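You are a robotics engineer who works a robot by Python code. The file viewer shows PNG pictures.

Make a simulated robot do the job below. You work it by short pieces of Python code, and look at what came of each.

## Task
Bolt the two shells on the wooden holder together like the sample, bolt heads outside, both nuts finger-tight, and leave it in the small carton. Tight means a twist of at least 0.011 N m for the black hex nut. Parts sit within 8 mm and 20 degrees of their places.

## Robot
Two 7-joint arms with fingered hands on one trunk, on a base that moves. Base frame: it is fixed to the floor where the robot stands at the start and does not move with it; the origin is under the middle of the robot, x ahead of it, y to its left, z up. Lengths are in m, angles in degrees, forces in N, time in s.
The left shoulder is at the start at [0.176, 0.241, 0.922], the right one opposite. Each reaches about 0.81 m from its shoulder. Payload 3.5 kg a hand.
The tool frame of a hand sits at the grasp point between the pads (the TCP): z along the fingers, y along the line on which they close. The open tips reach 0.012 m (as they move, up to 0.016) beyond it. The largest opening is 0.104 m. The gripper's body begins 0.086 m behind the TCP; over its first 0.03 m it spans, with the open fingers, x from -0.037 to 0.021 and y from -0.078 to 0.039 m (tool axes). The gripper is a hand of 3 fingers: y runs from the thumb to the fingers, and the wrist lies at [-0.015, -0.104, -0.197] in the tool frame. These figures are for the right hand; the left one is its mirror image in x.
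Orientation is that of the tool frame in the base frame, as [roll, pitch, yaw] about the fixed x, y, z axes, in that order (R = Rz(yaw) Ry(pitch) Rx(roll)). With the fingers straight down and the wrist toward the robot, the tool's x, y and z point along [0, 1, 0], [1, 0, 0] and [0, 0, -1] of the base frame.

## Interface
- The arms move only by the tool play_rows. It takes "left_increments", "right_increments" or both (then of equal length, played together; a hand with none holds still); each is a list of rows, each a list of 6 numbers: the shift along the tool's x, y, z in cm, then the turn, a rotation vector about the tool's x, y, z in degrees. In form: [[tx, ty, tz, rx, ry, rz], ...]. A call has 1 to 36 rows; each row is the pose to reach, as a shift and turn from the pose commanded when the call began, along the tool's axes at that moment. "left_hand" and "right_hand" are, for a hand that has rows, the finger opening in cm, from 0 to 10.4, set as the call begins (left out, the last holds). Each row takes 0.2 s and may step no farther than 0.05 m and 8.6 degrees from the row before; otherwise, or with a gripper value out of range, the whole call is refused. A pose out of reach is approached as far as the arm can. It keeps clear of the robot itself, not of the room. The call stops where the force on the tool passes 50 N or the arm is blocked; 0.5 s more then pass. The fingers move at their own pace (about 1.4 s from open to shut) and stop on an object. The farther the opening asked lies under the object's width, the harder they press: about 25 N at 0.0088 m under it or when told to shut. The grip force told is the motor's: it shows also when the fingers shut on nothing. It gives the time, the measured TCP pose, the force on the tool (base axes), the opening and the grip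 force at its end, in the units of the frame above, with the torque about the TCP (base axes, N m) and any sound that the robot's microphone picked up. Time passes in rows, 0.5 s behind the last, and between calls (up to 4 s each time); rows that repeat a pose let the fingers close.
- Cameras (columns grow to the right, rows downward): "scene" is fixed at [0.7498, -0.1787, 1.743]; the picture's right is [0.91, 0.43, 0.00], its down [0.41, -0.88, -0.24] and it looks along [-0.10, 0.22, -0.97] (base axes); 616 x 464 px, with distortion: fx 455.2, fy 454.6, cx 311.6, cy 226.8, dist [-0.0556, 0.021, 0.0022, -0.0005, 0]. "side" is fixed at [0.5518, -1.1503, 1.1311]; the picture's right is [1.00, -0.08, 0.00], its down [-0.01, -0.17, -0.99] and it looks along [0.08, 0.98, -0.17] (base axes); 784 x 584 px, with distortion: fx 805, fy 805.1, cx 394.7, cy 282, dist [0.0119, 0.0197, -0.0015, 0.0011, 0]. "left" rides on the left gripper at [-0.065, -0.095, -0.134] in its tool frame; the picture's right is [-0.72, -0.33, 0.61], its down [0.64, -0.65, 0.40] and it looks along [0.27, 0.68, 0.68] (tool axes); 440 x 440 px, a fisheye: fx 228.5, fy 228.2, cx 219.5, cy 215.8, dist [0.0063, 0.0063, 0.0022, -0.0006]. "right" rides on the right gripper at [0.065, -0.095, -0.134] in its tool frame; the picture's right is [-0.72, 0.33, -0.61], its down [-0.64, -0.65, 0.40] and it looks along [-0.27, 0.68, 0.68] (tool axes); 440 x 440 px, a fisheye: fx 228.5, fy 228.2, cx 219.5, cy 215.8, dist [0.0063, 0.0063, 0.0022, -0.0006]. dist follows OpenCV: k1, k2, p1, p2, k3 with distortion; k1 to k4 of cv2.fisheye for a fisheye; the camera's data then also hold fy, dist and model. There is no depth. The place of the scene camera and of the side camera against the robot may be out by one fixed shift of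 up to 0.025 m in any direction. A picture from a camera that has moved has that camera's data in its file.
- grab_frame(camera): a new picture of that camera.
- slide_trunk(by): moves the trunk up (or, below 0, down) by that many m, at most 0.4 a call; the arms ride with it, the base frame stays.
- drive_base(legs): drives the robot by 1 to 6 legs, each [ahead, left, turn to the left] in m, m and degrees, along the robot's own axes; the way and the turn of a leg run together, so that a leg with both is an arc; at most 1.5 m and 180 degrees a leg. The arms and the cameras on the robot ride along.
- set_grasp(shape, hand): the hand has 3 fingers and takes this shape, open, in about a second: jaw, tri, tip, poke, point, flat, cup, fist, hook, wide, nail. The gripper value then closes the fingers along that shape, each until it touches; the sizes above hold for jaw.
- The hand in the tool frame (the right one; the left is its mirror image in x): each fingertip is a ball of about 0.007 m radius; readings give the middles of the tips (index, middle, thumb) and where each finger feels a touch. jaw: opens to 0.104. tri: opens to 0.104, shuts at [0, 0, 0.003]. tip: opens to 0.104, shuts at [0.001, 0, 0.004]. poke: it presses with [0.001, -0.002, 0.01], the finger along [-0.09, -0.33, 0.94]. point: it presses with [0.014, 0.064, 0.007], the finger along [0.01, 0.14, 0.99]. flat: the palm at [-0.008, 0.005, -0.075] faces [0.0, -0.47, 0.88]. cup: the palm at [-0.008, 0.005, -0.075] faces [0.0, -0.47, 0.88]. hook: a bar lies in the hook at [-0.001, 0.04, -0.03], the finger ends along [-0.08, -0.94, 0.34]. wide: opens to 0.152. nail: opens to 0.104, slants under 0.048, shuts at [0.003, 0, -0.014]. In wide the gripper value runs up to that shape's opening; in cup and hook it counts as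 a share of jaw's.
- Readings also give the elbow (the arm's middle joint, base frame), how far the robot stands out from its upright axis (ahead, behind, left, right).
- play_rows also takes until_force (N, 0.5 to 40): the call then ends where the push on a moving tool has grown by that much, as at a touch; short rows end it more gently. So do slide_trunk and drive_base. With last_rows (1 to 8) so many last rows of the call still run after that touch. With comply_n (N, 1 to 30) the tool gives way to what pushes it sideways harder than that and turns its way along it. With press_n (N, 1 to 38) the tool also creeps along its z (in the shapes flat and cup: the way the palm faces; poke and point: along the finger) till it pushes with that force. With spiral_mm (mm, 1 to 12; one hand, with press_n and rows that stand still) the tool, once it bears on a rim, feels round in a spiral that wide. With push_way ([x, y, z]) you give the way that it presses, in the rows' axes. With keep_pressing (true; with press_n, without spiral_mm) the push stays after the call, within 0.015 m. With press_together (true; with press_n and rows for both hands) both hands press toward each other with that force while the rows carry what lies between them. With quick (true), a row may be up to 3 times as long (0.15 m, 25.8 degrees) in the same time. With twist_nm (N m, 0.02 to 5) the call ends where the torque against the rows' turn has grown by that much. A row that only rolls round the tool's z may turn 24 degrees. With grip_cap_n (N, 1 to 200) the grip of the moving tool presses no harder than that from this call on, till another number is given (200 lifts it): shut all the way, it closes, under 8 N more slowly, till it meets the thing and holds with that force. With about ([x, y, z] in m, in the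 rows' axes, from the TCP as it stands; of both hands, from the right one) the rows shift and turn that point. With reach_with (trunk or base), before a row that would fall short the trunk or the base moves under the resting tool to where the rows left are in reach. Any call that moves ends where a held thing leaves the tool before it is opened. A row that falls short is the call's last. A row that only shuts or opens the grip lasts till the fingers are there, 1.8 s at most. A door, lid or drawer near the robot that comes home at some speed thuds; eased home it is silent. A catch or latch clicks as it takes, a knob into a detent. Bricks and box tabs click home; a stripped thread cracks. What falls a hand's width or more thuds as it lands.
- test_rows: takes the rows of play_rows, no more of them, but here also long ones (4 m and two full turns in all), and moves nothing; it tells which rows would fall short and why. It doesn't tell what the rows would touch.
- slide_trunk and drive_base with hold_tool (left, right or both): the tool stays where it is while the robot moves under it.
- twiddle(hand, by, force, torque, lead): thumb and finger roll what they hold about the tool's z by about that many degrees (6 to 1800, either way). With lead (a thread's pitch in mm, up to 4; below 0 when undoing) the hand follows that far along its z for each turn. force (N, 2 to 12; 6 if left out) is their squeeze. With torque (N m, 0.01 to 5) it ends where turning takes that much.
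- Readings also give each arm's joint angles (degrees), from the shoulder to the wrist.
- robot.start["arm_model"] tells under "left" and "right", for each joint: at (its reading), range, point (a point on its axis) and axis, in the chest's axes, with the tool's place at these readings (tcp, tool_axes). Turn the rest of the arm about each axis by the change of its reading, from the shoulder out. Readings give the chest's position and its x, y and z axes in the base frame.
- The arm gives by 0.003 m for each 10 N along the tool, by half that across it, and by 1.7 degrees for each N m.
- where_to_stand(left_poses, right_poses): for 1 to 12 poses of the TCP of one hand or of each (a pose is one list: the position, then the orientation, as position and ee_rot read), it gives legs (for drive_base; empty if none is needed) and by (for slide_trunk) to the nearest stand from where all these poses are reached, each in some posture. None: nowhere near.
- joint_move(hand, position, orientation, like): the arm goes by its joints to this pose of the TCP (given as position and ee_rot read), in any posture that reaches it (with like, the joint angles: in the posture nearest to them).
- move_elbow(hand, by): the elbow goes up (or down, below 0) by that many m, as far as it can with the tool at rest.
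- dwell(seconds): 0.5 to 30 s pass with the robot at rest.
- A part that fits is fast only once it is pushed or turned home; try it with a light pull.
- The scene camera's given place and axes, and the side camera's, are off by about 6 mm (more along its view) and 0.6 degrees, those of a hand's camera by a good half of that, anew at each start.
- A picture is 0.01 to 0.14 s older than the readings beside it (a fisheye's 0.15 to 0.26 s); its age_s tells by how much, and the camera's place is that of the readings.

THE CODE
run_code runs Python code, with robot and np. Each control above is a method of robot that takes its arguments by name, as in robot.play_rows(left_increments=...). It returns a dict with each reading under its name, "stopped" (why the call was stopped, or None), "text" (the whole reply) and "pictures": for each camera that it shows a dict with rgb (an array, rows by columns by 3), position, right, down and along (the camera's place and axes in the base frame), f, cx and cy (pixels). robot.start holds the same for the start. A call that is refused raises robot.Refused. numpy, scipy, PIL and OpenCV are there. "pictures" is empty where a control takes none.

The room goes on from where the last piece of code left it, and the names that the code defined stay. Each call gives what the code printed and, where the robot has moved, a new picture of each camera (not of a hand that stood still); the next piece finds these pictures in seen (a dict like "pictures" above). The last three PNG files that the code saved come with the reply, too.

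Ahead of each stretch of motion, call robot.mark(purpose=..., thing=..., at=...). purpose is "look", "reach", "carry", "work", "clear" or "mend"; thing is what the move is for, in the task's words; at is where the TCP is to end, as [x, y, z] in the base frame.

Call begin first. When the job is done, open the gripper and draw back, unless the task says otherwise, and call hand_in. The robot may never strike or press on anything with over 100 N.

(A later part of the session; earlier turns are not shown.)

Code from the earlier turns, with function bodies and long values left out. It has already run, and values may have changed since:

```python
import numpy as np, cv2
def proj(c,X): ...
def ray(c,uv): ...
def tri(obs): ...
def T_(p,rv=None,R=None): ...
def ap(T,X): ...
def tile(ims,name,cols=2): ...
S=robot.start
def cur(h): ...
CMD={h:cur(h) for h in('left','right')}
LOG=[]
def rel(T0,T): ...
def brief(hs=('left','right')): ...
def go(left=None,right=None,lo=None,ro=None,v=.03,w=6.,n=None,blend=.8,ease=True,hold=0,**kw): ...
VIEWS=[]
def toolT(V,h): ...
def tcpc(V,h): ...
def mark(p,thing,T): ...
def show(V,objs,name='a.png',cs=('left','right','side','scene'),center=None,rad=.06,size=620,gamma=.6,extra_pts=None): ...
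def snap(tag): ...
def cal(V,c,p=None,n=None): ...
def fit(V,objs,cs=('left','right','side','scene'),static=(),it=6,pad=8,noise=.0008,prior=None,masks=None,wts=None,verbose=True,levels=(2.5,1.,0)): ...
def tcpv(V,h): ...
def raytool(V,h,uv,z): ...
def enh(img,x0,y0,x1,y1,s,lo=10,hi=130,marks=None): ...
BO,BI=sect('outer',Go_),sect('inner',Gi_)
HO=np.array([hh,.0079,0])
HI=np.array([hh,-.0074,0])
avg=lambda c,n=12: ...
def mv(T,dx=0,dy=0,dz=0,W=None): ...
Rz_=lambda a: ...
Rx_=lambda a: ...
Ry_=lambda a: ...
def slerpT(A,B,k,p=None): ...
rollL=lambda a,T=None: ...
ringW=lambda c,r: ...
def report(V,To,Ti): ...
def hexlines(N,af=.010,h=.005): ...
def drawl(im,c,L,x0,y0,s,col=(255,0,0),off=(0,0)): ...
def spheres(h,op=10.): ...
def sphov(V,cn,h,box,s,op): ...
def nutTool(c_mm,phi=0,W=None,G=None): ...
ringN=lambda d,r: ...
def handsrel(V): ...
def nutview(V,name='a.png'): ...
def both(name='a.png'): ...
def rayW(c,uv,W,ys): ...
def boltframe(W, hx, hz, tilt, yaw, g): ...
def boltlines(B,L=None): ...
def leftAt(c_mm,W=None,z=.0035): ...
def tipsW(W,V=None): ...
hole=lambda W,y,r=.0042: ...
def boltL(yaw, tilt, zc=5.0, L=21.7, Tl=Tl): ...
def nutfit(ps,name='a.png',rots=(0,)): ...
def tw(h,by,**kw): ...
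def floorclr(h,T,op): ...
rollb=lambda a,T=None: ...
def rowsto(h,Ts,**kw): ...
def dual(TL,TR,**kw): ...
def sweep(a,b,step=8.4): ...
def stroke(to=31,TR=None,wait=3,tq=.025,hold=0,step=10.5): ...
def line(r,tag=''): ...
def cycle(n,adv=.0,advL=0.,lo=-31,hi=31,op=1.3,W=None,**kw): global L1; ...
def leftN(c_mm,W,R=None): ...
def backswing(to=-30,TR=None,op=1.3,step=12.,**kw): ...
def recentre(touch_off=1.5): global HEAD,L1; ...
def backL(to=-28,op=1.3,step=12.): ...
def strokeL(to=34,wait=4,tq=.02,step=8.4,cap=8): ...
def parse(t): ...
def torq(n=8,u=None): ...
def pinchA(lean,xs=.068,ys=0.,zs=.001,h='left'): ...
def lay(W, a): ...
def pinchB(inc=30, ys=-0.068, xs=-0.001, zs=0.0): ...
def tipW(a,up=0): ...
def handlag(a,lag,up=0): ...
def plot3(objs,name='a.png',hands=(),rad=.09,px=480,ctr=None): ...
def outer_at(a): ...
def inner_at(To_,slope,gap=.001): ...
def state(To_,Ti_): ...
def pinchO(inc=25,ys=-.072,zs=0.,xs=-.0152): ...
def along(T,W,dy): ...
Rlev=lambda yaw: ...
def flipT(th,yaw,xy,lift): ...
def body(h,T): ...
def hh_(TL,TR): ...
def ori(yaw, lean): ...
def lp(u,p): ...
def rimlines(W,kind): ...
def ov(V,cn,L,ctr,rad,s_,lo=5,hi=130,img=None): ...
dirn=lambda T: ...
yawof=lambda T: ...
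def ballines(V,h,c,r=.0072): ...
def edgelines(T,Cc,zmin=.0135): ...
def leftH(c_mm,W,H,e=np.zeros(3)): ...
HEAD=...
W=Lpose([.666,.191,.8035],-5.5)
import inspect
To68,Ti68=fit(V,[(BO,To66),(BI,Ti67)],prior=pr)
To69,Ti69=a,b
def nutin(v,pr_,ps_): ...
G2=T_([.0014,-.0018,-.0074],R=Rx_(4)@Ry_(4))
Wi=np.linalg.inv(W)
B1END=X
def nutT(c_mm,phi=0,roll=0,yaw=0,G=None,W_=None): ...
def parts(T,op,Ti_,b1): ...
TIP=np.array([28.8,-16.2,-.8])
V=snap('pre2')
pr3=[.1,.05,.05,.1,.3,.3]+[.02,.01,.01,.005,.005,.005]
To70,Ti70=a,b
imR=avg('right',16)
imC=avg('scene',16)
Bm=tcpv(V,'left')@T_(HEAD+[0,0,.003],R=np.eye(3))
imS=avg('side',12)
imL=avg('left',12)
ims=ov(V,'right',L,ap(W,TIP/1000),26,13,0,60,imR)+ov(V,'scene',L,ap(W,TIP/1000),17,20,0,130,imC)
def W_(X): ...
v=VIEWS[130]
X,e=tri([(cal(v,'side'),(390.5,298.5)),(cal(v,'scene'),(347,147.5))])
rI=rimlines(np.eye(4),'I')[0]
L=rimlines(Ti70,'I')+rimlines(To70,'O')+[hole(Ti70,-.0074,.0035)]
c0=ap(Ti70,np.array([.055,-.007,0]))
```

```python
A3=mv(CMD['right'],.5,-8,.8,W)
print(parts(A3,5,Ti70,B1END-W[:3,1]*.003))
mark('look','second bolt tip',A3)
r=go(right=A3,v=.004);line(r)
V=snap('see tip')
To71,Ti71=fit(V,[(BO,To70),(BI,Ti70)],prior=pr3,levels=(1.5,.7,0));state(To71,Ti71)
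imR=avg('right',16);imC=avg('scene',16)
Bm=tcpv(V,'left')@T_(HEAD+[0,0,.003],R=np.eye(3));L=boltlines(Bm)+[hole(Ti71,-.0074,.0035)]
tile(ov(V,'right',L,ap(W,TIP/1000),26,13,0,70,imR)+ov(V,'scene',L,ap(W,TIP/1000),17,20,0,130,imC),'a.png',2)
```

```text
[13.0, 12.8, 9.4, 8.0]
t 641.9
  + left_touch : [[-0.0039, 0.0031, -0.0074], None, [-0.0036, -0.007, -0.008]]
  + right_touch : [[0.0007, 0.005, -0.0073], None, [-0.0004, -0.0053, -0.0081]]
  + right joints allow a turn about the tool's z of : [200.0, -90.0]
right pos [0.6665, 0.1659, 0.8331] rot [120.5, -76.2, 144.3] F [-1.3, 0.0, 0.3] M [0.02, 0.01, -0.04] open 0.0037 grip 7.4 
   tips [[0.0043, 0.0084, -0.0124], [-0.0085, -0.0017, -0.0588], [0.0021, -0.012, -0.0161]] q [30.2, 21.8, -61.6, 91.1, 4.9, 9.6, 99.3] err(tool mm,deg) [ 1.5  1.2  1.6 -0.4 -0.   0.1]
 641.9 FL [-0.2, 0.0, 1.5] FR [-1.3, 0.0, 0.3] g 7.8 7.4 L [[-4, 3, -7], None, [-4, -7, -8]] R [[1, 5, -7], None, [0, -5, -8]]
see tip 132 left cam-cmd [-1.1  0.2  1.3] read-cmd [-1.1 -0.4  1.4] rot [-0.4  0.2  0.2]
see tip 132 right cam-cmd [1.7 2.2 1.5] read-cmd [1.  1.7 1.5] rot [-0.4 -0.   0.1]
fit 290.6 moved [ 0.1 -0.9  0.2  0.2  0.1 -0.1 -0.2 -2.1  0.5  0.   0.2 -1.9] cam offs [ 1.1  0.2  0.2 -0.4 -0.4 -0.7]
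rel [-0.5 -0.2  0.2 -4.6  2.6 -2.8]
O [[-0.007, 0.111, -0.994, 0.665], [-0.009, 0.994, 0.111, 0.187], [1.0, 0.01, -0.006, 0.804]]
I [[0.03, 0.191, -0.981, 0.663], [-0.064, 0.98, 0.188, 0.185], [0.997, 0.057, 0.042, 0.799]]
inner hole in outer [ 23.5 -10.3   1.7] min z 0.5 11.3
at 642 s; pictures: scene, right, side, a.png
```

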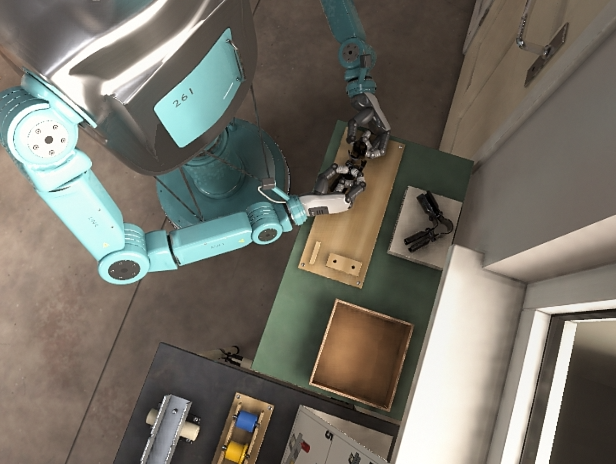

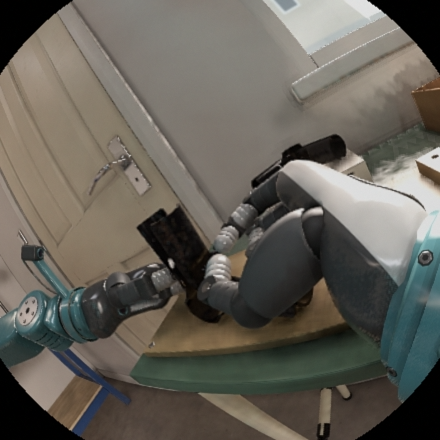

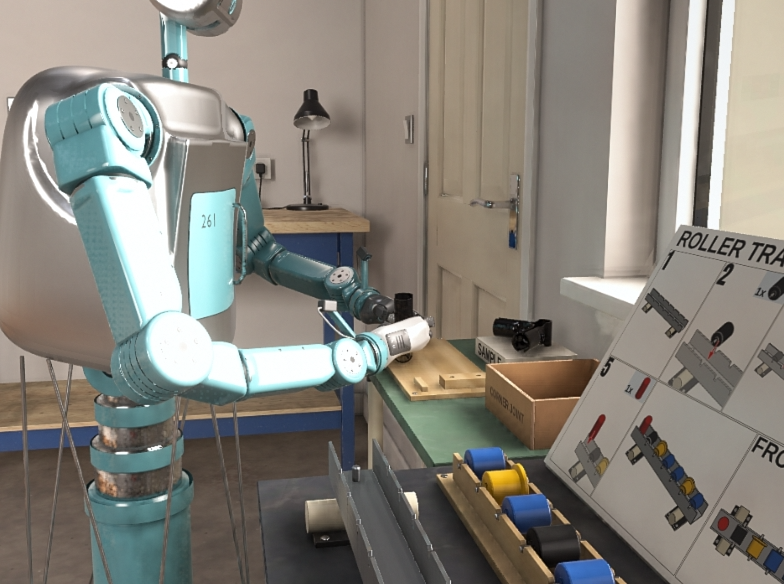

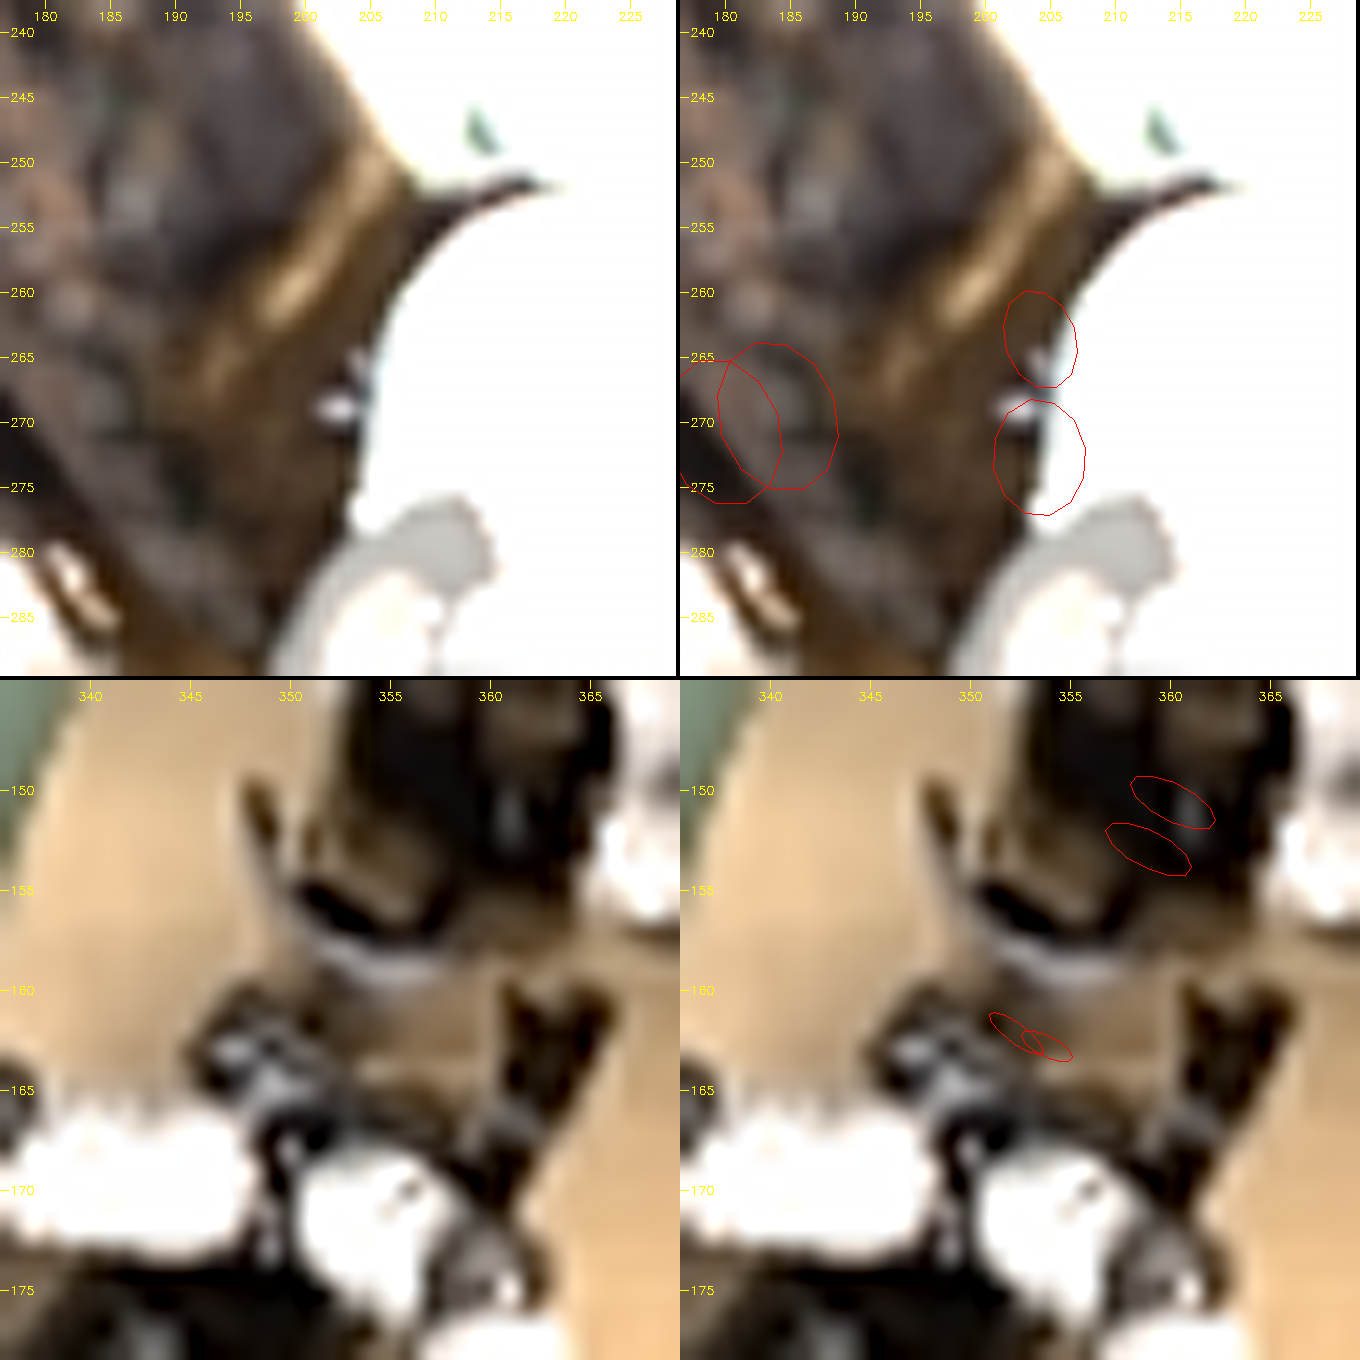

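```python
print([(i,v.get('tag'),v['S']['t']) for i,v in enumerate(VIEWS)][30:70])
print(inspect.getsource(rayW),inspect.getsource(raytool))
cR=cal(V,'right')
for px in((204,268),(204.7,268),(202.3,269)):
    o,d=ray(cR,px);o=ap(Wi,o);d=Wi[:3,:3]@d
    for y in(-15,-16.3,-17.5):
        X=o+d*(y/1000-o[1])/d[1];print(px,(X*1000).round(1),'tool',(ap(np.linalg.inv(tcpv(V,'right'))@W,X)*1000).round(1))
print('nut',W_(ap(tcpv(V,'right'),G2[:3,3])),'cmd',W_(ap(CMD['right'],G2[:3,3])),'read',W_(ap(cur('right'),G2[:3,3])),'head',W_(ap(tcpv(V,'left'),HEAD)),'outer hole',W_(ap(To71,HO)),'inner hole',W_(ap(Ti71,HI)))
ims=[]
for g in (G2,):
    ims+=[enh(imR,196,244,228,276,20,0,140),drawl(enh(imR,196,244,228,276,20,0,140),cR,hexlines(tcpv(V,'right')@g),196,244,20)]
    ims+=[enh(imC,340,158,362,180,28,0,140),drawl(enh(imC,340,158,362,180,28,0,140),cal(V,'scene'),hexlines(tcpv(V,'right')@g),340,158,28)]
tile(ims,'a.png',2)
```

```text
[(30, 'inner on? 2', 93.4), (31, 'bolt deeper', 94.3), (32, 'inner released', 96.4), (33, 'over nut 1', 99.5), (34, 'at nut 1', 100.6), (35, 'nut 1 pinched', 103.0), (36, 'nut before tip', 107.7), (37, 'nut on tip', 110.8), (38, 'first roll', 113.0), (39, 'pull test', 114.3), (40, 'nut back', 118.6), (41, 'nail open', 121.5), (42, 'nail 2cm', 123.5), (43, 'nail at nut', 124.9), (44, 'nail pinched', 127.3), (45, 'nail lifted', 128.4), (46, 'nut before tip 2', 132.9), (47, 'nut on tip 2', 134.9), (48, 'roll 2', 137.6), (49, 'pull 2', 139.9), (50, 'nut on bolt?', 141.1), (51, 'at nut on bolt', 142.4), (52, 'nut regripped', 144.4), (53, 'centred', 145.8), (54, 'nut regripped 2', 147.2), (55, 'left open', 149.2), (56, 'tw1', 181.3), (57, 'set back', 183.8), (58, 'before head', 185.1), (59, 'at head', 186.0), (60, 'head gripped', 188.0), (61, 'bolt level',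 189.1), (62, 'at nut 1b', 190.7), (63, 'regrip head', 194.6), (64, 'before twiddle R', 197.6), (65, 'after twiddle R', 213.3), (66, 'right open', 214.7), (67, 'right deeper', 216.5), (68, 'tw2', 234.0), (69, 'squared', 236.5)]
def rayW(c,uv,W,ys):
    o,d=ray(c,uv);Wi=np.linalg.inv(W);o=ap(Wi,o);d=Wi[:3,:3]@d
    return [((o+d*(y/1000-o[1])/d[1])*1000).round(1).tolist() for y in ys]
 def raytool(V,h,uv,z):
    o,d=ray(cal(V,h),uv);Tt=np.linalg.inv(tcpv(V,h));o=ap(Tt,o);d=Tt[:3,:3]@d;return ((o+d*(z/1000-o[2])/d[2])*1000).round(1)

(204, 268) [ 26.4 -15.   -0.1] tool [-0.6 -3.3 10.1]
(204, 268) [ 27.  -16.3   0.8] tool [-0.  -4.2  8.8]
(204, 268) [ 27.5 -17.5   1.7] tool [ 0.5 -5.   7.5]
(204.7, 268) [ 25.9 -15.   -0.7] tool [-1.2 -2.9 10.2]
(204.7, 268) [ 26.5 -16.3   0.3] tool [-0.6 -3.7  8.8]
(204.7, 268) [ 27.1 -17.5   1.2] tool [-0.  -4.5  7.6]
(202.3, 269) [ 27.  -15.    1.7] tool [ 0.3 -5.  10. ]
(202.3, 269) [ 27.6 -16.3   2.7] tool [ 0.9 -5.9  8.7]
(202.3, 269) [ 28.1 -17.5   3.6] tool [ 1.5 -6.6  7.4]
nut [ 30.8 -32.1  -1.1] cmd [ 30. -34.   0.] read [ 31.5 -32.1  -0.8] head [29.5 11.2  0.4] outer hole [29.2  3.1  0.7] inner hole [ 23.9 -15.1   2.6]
at 642 s; pictures: a.png
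```

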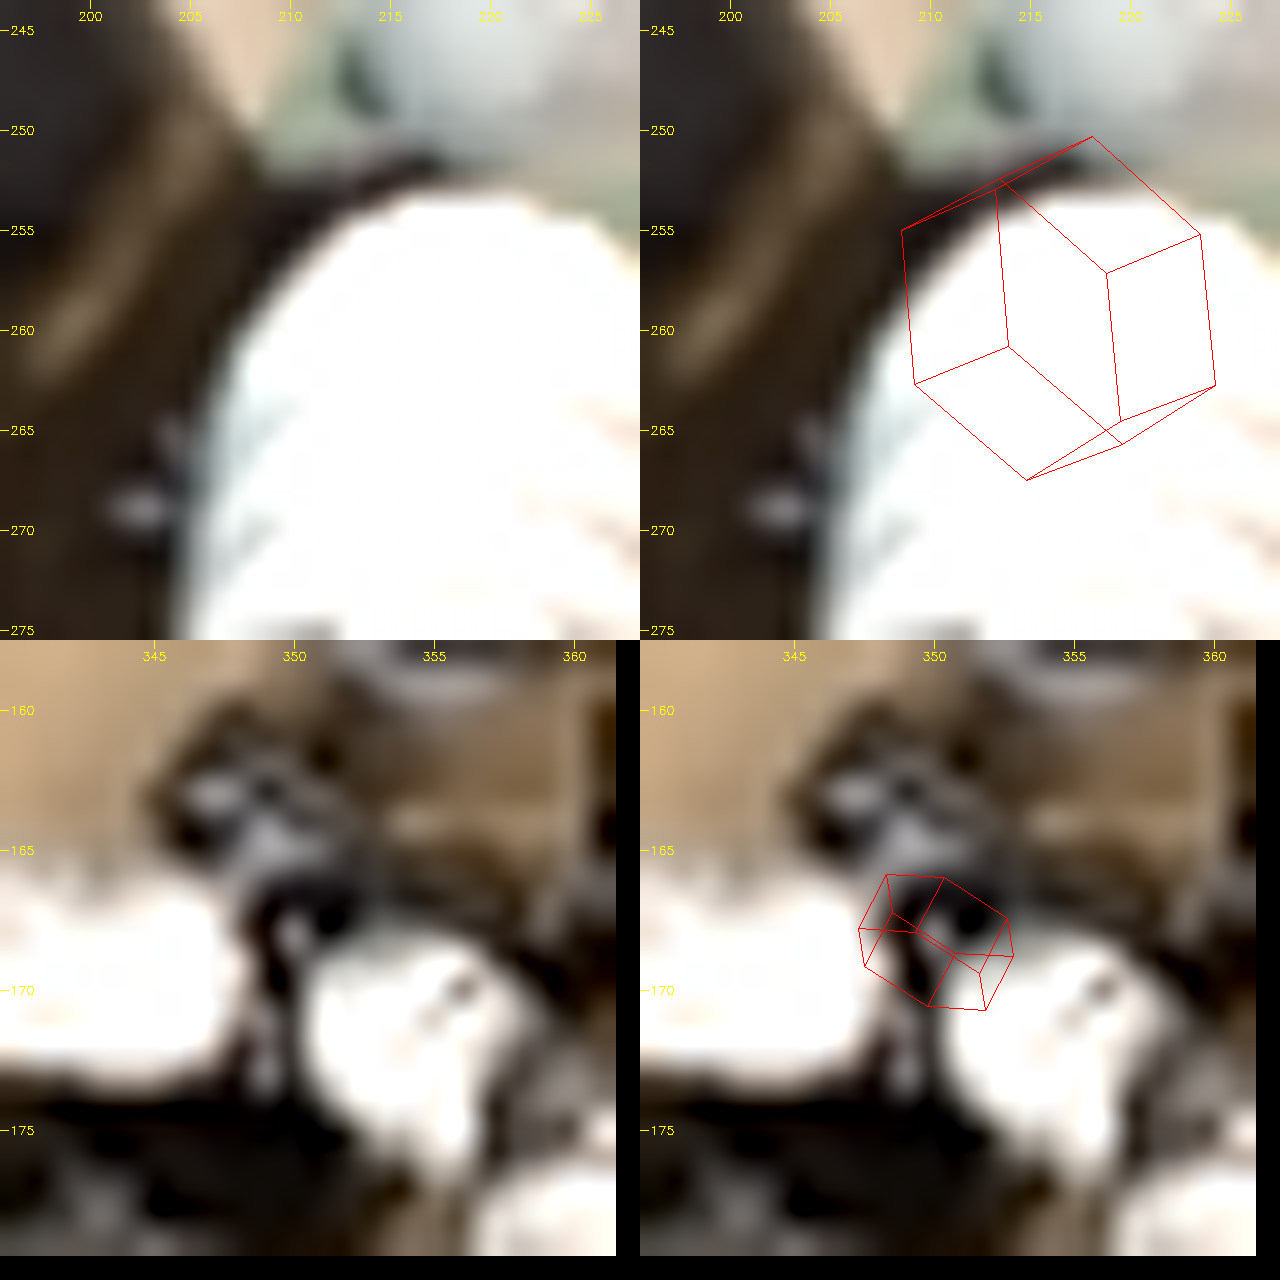

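```python
ims=[]
for i in(36,46,47,48):
    ims.append(enh(cal(VIEWS[i],'right')['rgb'],186,244,226,284,12,0,90))
ims.append(enh(cal(VIEWS[131],'right')['rgb'],186,244,226,284,12,0,90));ims.append(enh(avg('right',24),186,244,226,284,12,0,90))
tile(ims,'a.png',3)
for i in(36,37,46,47,48):
    v=VIEWS[i];print(i,v['S']['right_ee_rot'],v['S']['right_position'],v['S']['left_position'],v['S'].get('right_touch'),v['S']['right_ft_force'])
imC=avg('scene',30)
tile([enh(imC,342,150,368,176,24,10,170),enh(cal(VIEWS[130],'scene')['rgb'],342,150,368,176,24,10,170)],'b.png',2)
```

```text
36 [179.7, -70.2, 78.4] [0.6732, 0.1813, 0.8345] [0.68, 0.232, 0.8324] [[0.0004, 0.005, 0.0032], None, [0.0002, -0.0055, 0.0027]] [-0.1, -0.5, -0.2]
37 [179.6, -70.1, 78.7] [0.6758, 0.197, 0.8351] [0.6813, 0.2338, 0.8329] [[0.001, 0.0045, 0.0043], None, [-0.0002, -0.0066, 0.0034]] [0.8, -1.4, -0.6]
46 [-173.0, -84.3, 85.7] [0.678, 0.1935, 0.829] [0.6809, 0.2348, 0.8328] [[0.0021, 0.0018, -0.0078], None, [0.0015, -0.0074, -0.0069]] [0.4, 0.2, 0.7]
47 [-172.6, -84.2, 85.3] [0.6785, 0.2092, 0.8278] [0.6814, 0.2356, 0.8321] [[0.0034, 0.0013, -0.0073], None, [0.0018, -0.0076, -0.0073]] [0.8, 0.3, -1.3]
48 [-172.6, -84.2, 85.3] [0.6784, 0.209, 0.8277] [0.6813, 0.2351, 0.8326] [[0.0028, 0.0039, -0.0074], None, [0.0016, -0.0074, -0.0071]] [0.7, 0.6, -0.5]
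at 642 s; pictures: a.png, b.png
```

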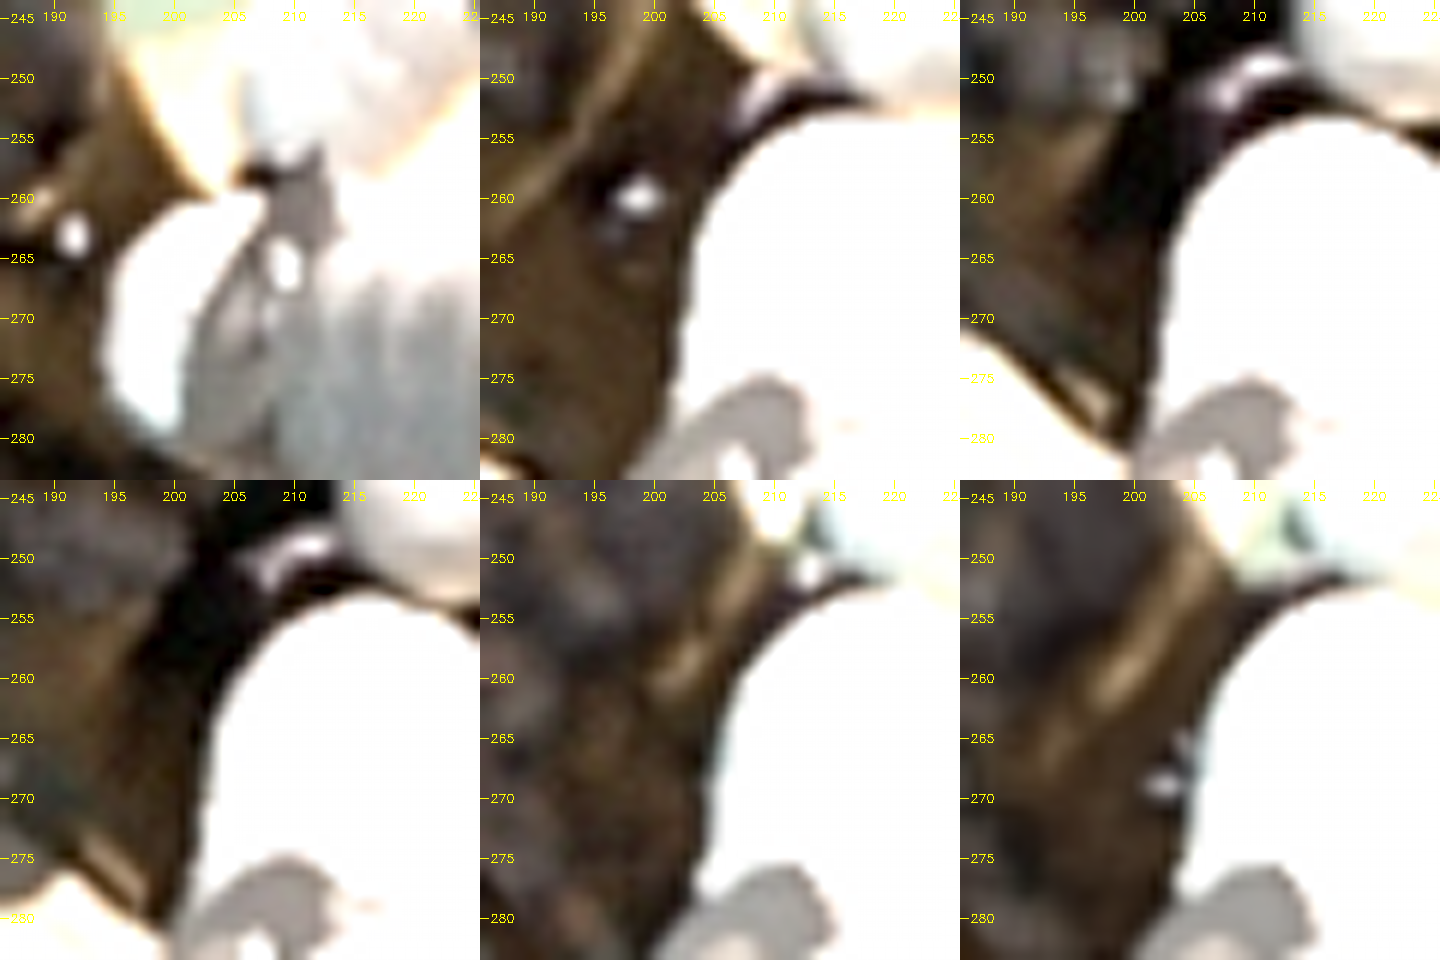

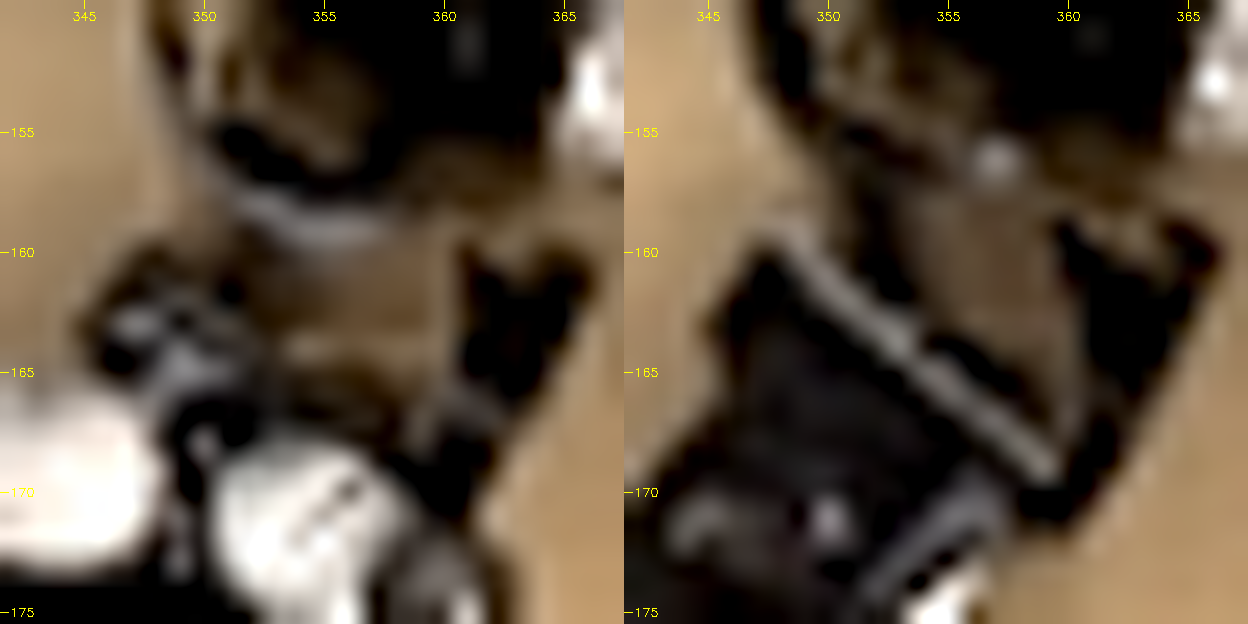

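```python
v6,v7=VIEWS[46],VIEWS[47]
for z in(8,10,12):
    p=raytool(v6,'right',(198.5,262),z)/1000
    Xw=ap(toolT(v6,'right'),p);Xc=ap(tcpc(v6,'right'),p)
    print(z,(p*1000).round(1),'at 47 by reading',(ap(np.linalg.inv(toolT(v7,'right')),Xw)*1000).round(1),'by cam',(ap(np.linalg.inv(tcpc(v7,'right')),Xc)*1000).round(1))
print('left moved',((toolT(v7,'left')[:3,3]-toolT(v6,'left')[:3,3])*1000).round(1))
for i in(46,47,48):print(i,VIEWS[i]['S']['right_fingertips'])
print(S['right_fingertips'])
print([l[:400] for l in LOG if ' 134.' in l[:60] or '137.6' in l[:60]][:3])
```

```text
8 [ 6.5 -3.4  8. ] at 47 by reading [ 6.1 -4.6 -7.7] by cam [ 6.9 -4.2 -6.5]
10 [ 5.7 -2.1 10. ] at 47 by reading [ 5.3 -3.3 -5.7] by cam [ 6.1 -2.9 -4.5]
12 [ 4.9 -0.8 12. ] at 47 by reading [ 4.5 -2.  -3.7] by cam [ 5.3 -1.6 -2.5]
left moved [ 0.5  0.8 -0.7]
46 [[0.0042, 0.0072, -0.0131], [-0.0078, -0.003, -0.0573], [0.0027, -0.0117, -0.0154]]
47 [[0.0042, 0.0071, -0.0144], [-0.0078, -0.003, -0.0573], [0.0036, -0.0117, -0.0141]]
48 [[0.0042, 0.0078, -0.0142], [-0.0078, -0.003, -0.0573], [0.0028, -0.0117, -0.0152]]
[[0.0043, 0.0084, -0.0124], [-0.0085, -0.0017, -0.0588], [0.0021, -0.012, -0.0161]]
[]
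at 642 s; pictures: none, as the robot has not moved
```

```python
G2=T_([.0012,-.0014,-.0074],R=Rx_(4)@Ry_(4))
B1b=ap(W,np.array([16,-35.5,1.])/1000)
for phi in(6,9,12):
    print(phi,[parts(nutT([26.4,-18.8,.7],phi,rl),5,Ti71,B1b) for rl in(-28,-20,-12)],[floorclr('right',nutT([26.4,-18.8,.7],phi,rl),5) for rl in(-28,-20,-12)])
```

```text
6 [[-2.3, 2.7, 7.8, 3.0], [-1.2, 2.5, 6.8, 1.8], [-0.1, 2.3, 5.7, 0.5]] [-0.0, 4.2, 9.1]
9 [[-2.8, 2.8, 9.6, 3.9], [-1.6, 2.6, 8.4, 2.7], [-0.5, 2.3, 7.3, 1.5]] [6.3, 10.5, 15.4]
12 [[-3.2, 2.9, 11.2, 4.8], [-2.0, 2.6, 9.9, 3.6], [-0.8, 2.2, 8.8, 2.4]] [12.8, 16.9, 21.8]
at 642 s; pictures: none, as the robot has not moved
```

```python
ys=[-32.3,-29.8,-27,-24.5,-22.6,-21.2,-20.2,-19.4,-18.6,-17.9]
xs=np.interp(ys,[-34,-24.5,-17],[30,25.6,25.6]);zs=np.interp(ys,[-34,-24.5,-17],[0,1.6,1.6]);ph=np.interp(ys,[-34,-24.5],[7,8.5]);rl=np.interp(ys,[-34,-24.5],[-12,-14])
Ts=[nutT([x,y,z],p_,r_) for x,y,z,p_,r_ in zip(xs,ys,zs,ph,rl)]
mark('carry','second hex nut',Ts[-1])
r=rowsto('right',Ts,until_force=2);line(r);brief()
V=snap('nut2 on tip')
To72,Ti72=fit(V,[(BO,To71),(BI,Ti71)],prior=pr3,levels=(1.5,.7,0));state(To72,Ti72)
def rep(To_,Ti_):print('nut',W_(ap(tcpv(V,'right'),G2[:3,3])),'cmd',W_(ap(CMD['right'],G2[:3,3])),'read',W_(ap(cur('right'),G2[:3,3])),'head',W_(ap(tcpv(V,'left'),HEAD)),'outer hole',W_(ap(To_,HO)),'inner hole',W_(ap(Ti_,HI)))
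rep(To72,Ti72);both('a.png')
```

```text
t 643.9
  + left_touch : [[-0.0043, 0.0027, -0.0067], None, [-0.0039, -0.0067, -0.0071]]
  + right_touch : [[0.0003, 0.0034, -0.0076], None, [-0.0008, -0.0068, -0.0083]]
  + right joints allow a turn about the tool's z of : [200.0, -80.0]
  + stopped in row 7 (right hand) : the force on the tool changed by as much as was asked; the commanded pose now lies on the row's line, as far along as the tool got
STOPPED: stopped in row 7 (right hand): the force on the tool changed by as much as was asked; the commanded pose now lies on the row's line, as far along as the tool got
 643.9 FL [-0.4, 0.2, 0.6] FR [0.1, -0.1, 0.8] g 7.8 6.9 L [[-4, 3, -7], None, [-4, -7, -7]] R [[0, 3, -8], None, [-1, -7, -8]]
left pos [0.6659, 0.1943, 0.8287] rot [-90.4, 64.2, 178.3] F [-0.4, 0.2, 0.6] M [0.0, -0.02, 0.02] open 0.0022 grip 7.8 
   tips [[-0.0042, 0.008, -0.0132], [0.0089, -0.0016, -0.0591], [-0.0024, -0.012, -0.0142]] q [-2.6, 44.0, -23.4, 114.6, 88.2, -13.8, 53.0] err(tool mm,deg) [-0.7 -1.6  0.  -0.4  0.   0.2]
right pos [0.6679, 0.1759, 0.8276] rot [121.7, -73.8, 143.5] F [0.1, -0.1, 0.8] M [0.0, 0.01, -0.02] open 0.0033 grip 6.9 
   tips [[0.0031, 0.008, -0.0128], [-0.0085, -0.0017, -0.0588], [0.0021, -0.012, -0.0161]] q [30.4, 20.0, -62.1, 89.3, 3.6, 9.9, 97.5] err(tool mm,deg) [-0.  0.  0.  0. -0. -0.]
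nut2 on tip 133 left cam-cmd [-1.   0.6  1.3] read-cmd [-1.1  0.   1.4] rot [-0.4  0.2  0.2]
nut2 on tip 133 right cam-cmd [-0.7  1.3  0.4] read-cmd [0. 0. 0.] rot [0.1 0.1 0.1]
fit 132.4 moved [-0.2  1.3  0.3 -0.3  0.1  0.   0.5  0.1  1.7 -0.3  0.8  0.8] cam offs [ 0.8  0.1  0.5 -0.4 -0.2 -1.1]
rel [-0.4 -0.3  0.4 -4.5  3.5 -1.9]
O [[-0.005, 0.117, -0.993, 0.665], [-0.009, 0.993, 0.117, 0.188], [1.0, 0.01, -0.004, 0.804]]
I [[0.05, 0.195, -0.98, 0.661], [-0.052, 0.98, 0.192, 0.185], [0.997, 0.041, 0.059, 0.799]]
inner hole in outer [ 24.1 -11.4   2.9] min z 0.3 12.6
nut [ 25.2 -21.   -0.5] cmd [ 26.  -22.   -1.7] read [ 26.  -22.   -1.7] head [29.8 11.4  0.7] outer hole [29.   4.4  0.8] inner hole [ 24.2 -14.8   4.1]
at 644 s; pictures: scene, right, side, a.png
```

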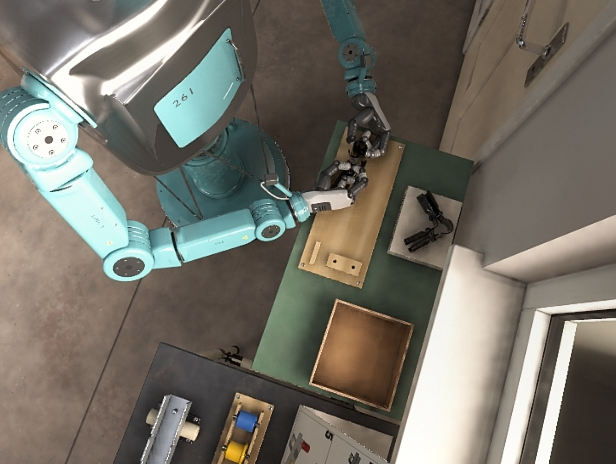

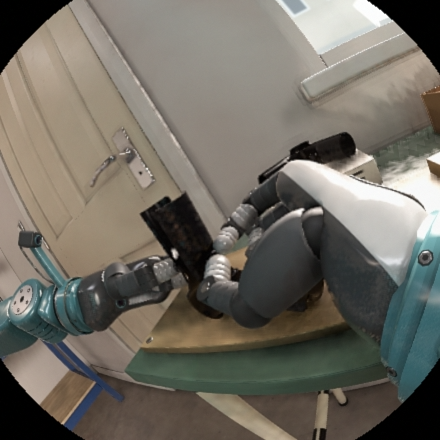

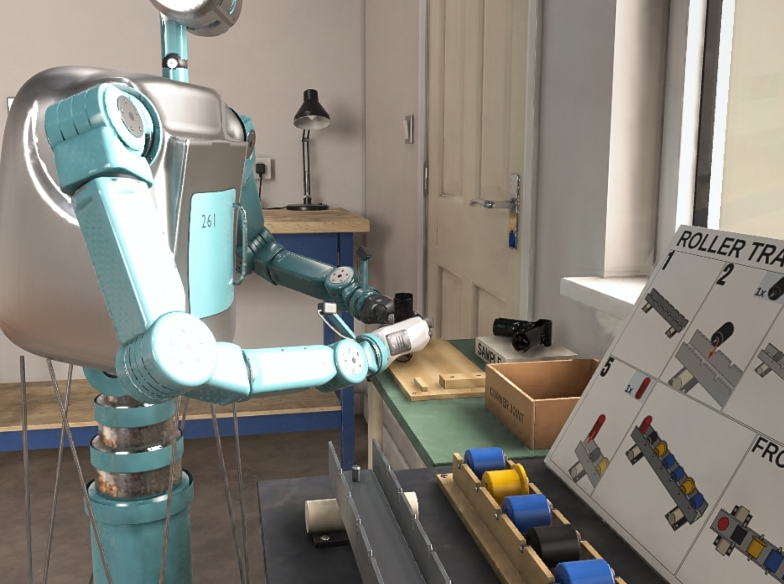

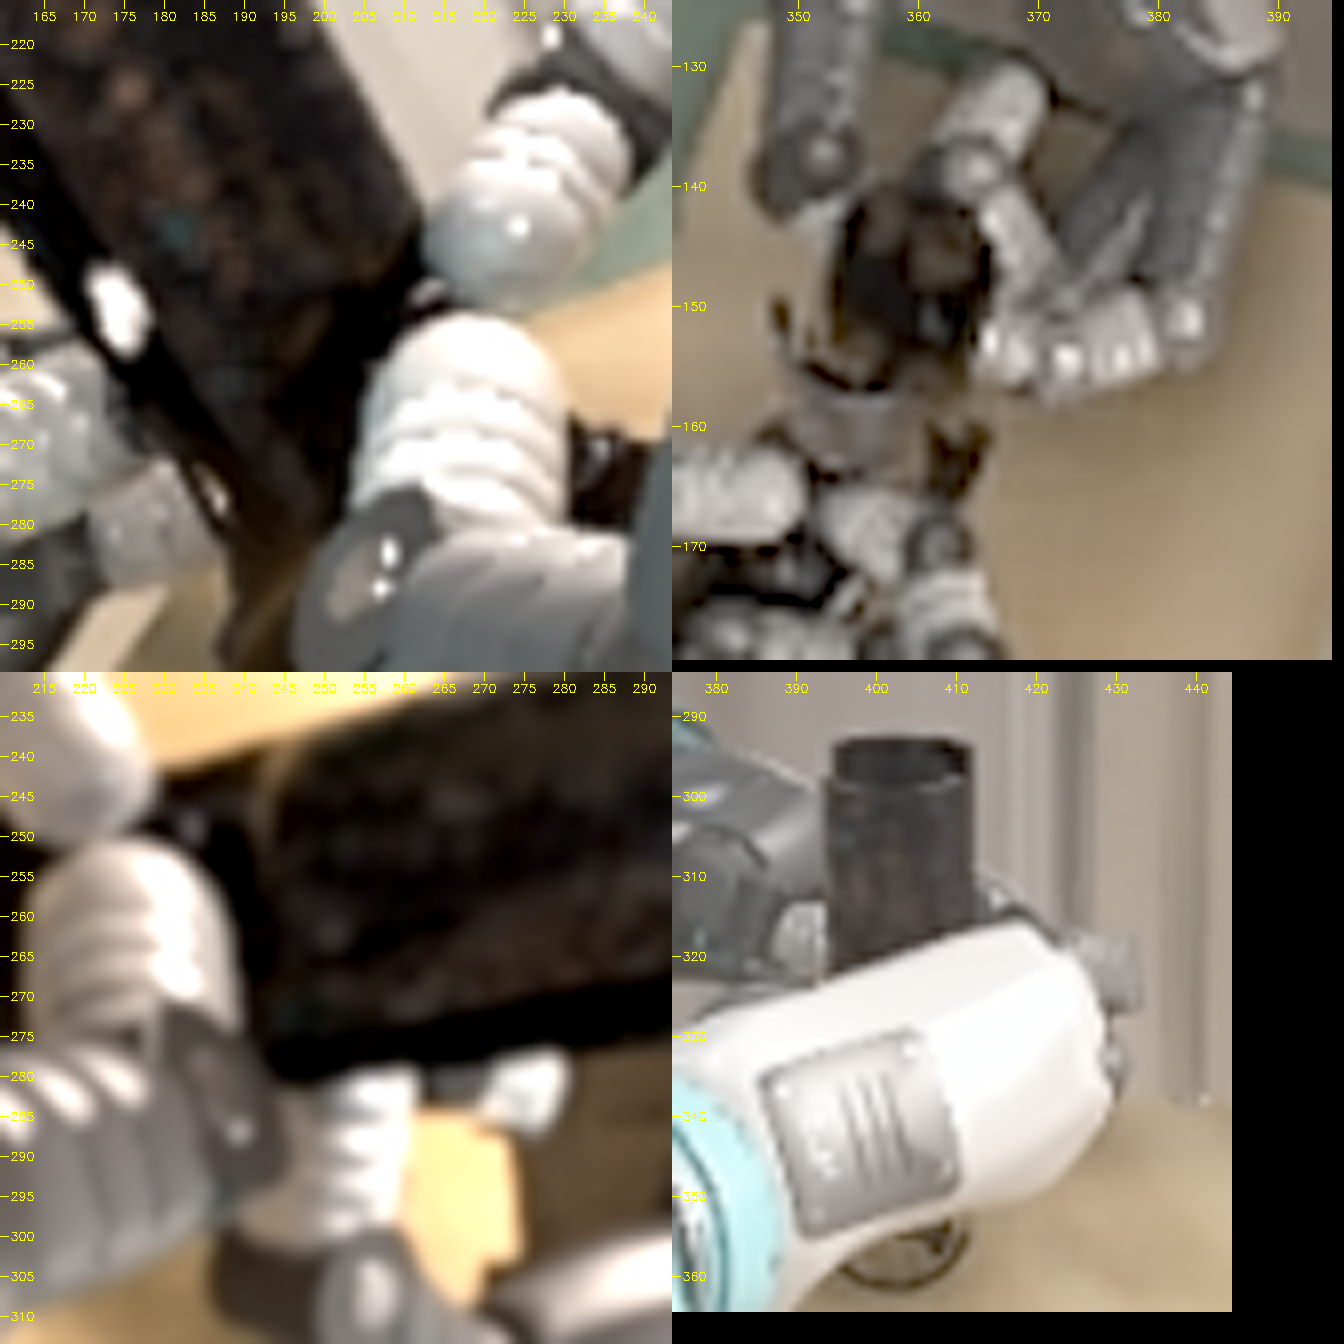

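```python
R0=CMD['right'].copy()
Ts=[mv(R0,dx,dy,dz,W) for dx,dy,dz in((.5,.5,.6),(.9,1.1,1.1),(.9,1.8,1.1),(.9,2.5,1.1),(.9,3.2,1.1),(.9,3.8,1.1))]
r=rowsto('right',Ts+[Ts[-1]],until_force=2.5);line(r)
V=snap('nut2 on tip b')
To73,Ti73=fit(V,[(BO,To72),(BI,Ti72)],prior=pr3,levels=(1.5,.7,0));state(To73,Ti73);rep(To73,Ti73);both('a.png')
```

```text
t 645.6
  + left_touch : [[-0.004, 0.0037, -0.0062], None, [-0.0032, -0.0064, -0.0072]]
  + right_touch : [[0.0019, 0.0011, -0.0099], None, [-0.0001, -0.0094, -0.0059]]
  + right joints allow a turn about the tool's z of : [200.0, -80.0]
  + stopped in row 6 (right hand) : the force on the tool changed by as much as was asked; the commanded pose now lies on the row's line, as far along as the tool got
STOPPED: stopped in row 6 (right hand): the force on the tool changed by as much as was asked; the commanded pose now lies on the row's line, as far along as the tool got
 645.6 FL [-1.0, 0.9, 0.0] FR [-0.3, -0.7, -1.1] g 7.7 6.9 L [[-4, 4, -6], None, [-3, -6, -7]] R [[2, 1, -10], None, [0, -9, -6]]
nut2 on tip b 134 left cam-cmd [-0.7  2.   0.7] read-cmd [-1.   0.5  1.7] rot [-0.4  0.1  0.3]
nut2 on tip b 134 right cam-cmd [-0.  -0.5  0.1] read-cmd [0. 0. 0.] rot [-0.2  0.  -0.1]
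fit 284.2 moved [ 0.3 -1.6 -0.5  0.4  0.2  0.2  0.6  0.3  2.4  0.6 -1.2 -0.4] cam offs [ 0.6 -0.1  0.7 -0.5  0.2 -1.5]
rel [-0.4 -0.1  0.6 -4.4  1.8 -2.5]
O [[-0.0, 0.109, -0.994, 0.665], [-0.006, 0.994, 0.109, 0.186], [1.0, 0.006, 0.001, 0.804]]
I [[0.025, 0.184, -0.983, 0.659], [-0.054, 0.982, 0.183, 0.186], [0.998, 0.049, 0.034, 0.8]]
inner hole in outer [24.6 -9.4  6.1] min z 0.8 13.2
nut [ 26.  -21.4   0.4] cmd [ 27.4 -21.1  -0.1] read [ 27.4 -21.1  -0.1] head [29.3 12.7  0.7] outer hole [29.3  2.9  0.4] inner hole [ 25.  -14.3   6.7]
at 646 s; pictures: scene, side, a.png
```

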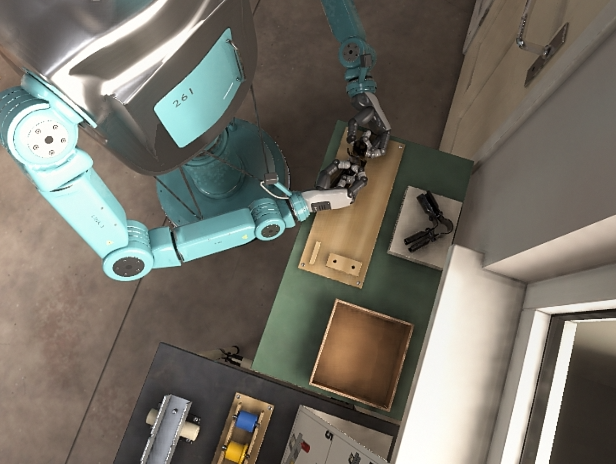

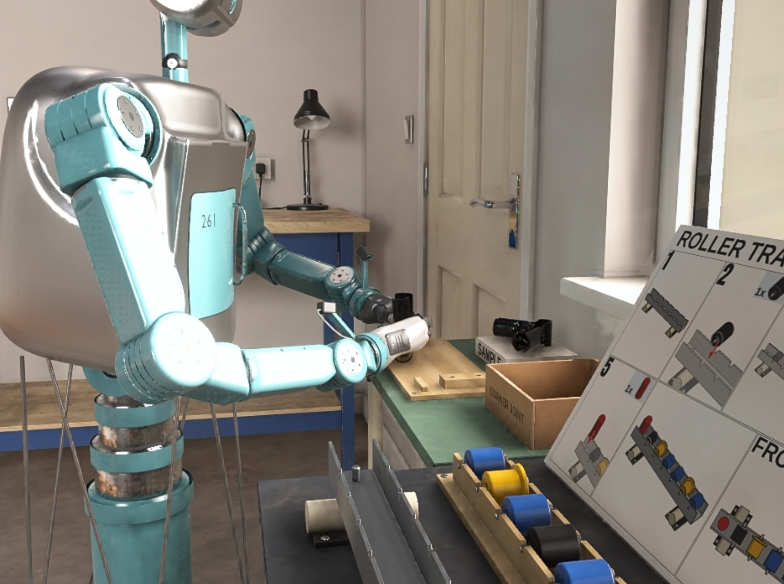

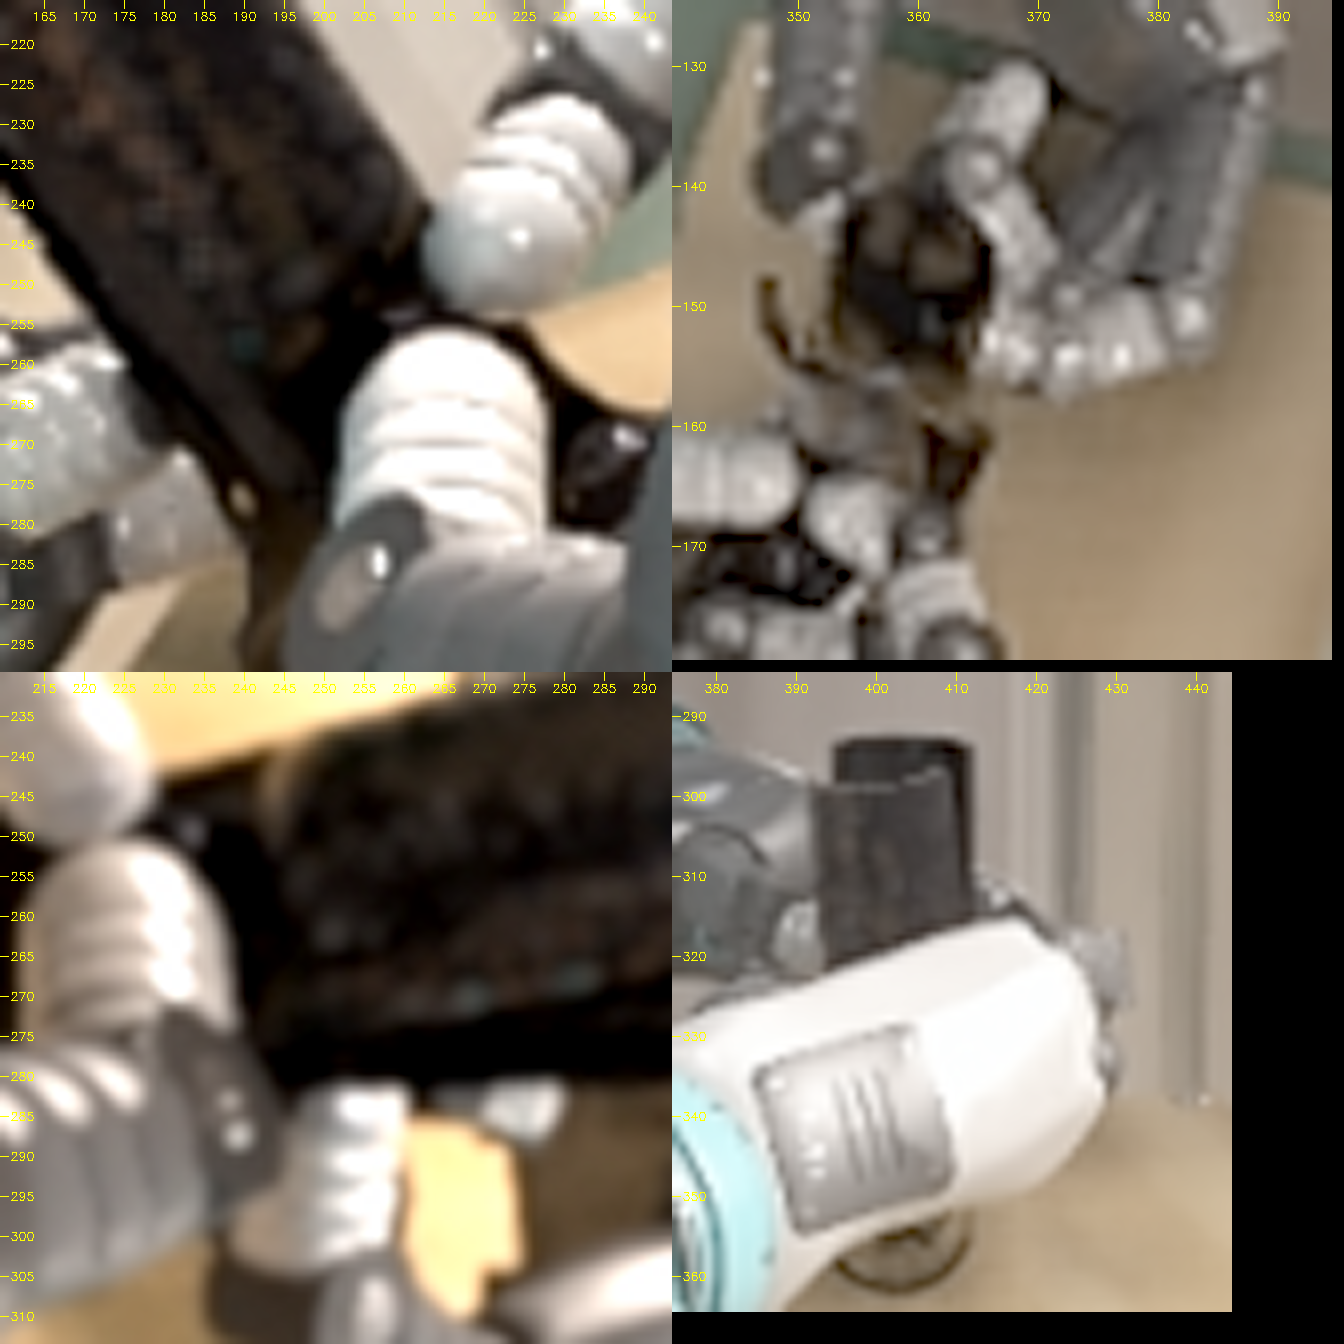

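```python
brief();tipsW(W,V)
imR=avg('right',24);imC=avg('scene',24);imL=avg('left',16)
Bm=tcpv(V,'left')@T_(HEAD+[0,0,.003],R=np.eye(3));L=boltlines(Bm)+[hole(Ti73,-.0074,.0035),hole(To73,.0079,.0035)]+hexlines(tcpv(V,'right')@G2)
tile(ov(V,'right',L,ap(W,np.array([.027,-.012,0])),34,10,0,60,imR)+ov(V,'scene',L,ap(W,TIP/1000),17,20,0,150,imC),'a.png',2)
show(V,[ap(To73,BO),ap(Ti73,BI)],'b.png',rad=.075,size=700)
```

```text
left pos [0.666, 0.1948, 0.829] rot [-90.2, 64.2, 178.4] F [-1.0, 0.9, 0.0] M [-0.02, 0.03, 0.01] open 0.0026 grip 7.7 
   tips [[-0.0042, 0.008, -0.0132], [0.0089, -0.0016, -0.0591], [-0.0024, -0.0111, -0.0148]] q [-2.7, 44.1, -23.3, 114.7, 88.5, -13.8, 52.8] err(tool mm,deg) [-1.  -1.7 -0.5 -0.3 -0.   0.2]
right pos [0.6664, 0.177, 0.829] rot [121.8, -73.9, 143.6] F [-0.3, -0.7, -1.1] M [0.02, 0.02, -0.02] open 0.0028 grip 6.9 
   tips [[0.0046, 0.0059, -0.0158], [-0.0085, -0.0017, -0.0588], [0.0017, -0.0131, -0.0139]] q [30.2, 19.9, -62.0, 89.7, 3.6, 9.6, 97.4] err(tool mm,deg) [-0.  0.  0.  0.  0.  0.]
left tips [[25.6, 19.1, -8.5], [32.2, 19.3, 9.5]] TCP [25.2  5.3 -0.4]
right tips [[32.2, -29.0, -5.8], [24.6, -28.1, 12.0]] TCP [ 24.1 -14.2  -1.2]
at 646 s; pictures: a.png, b.png
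```

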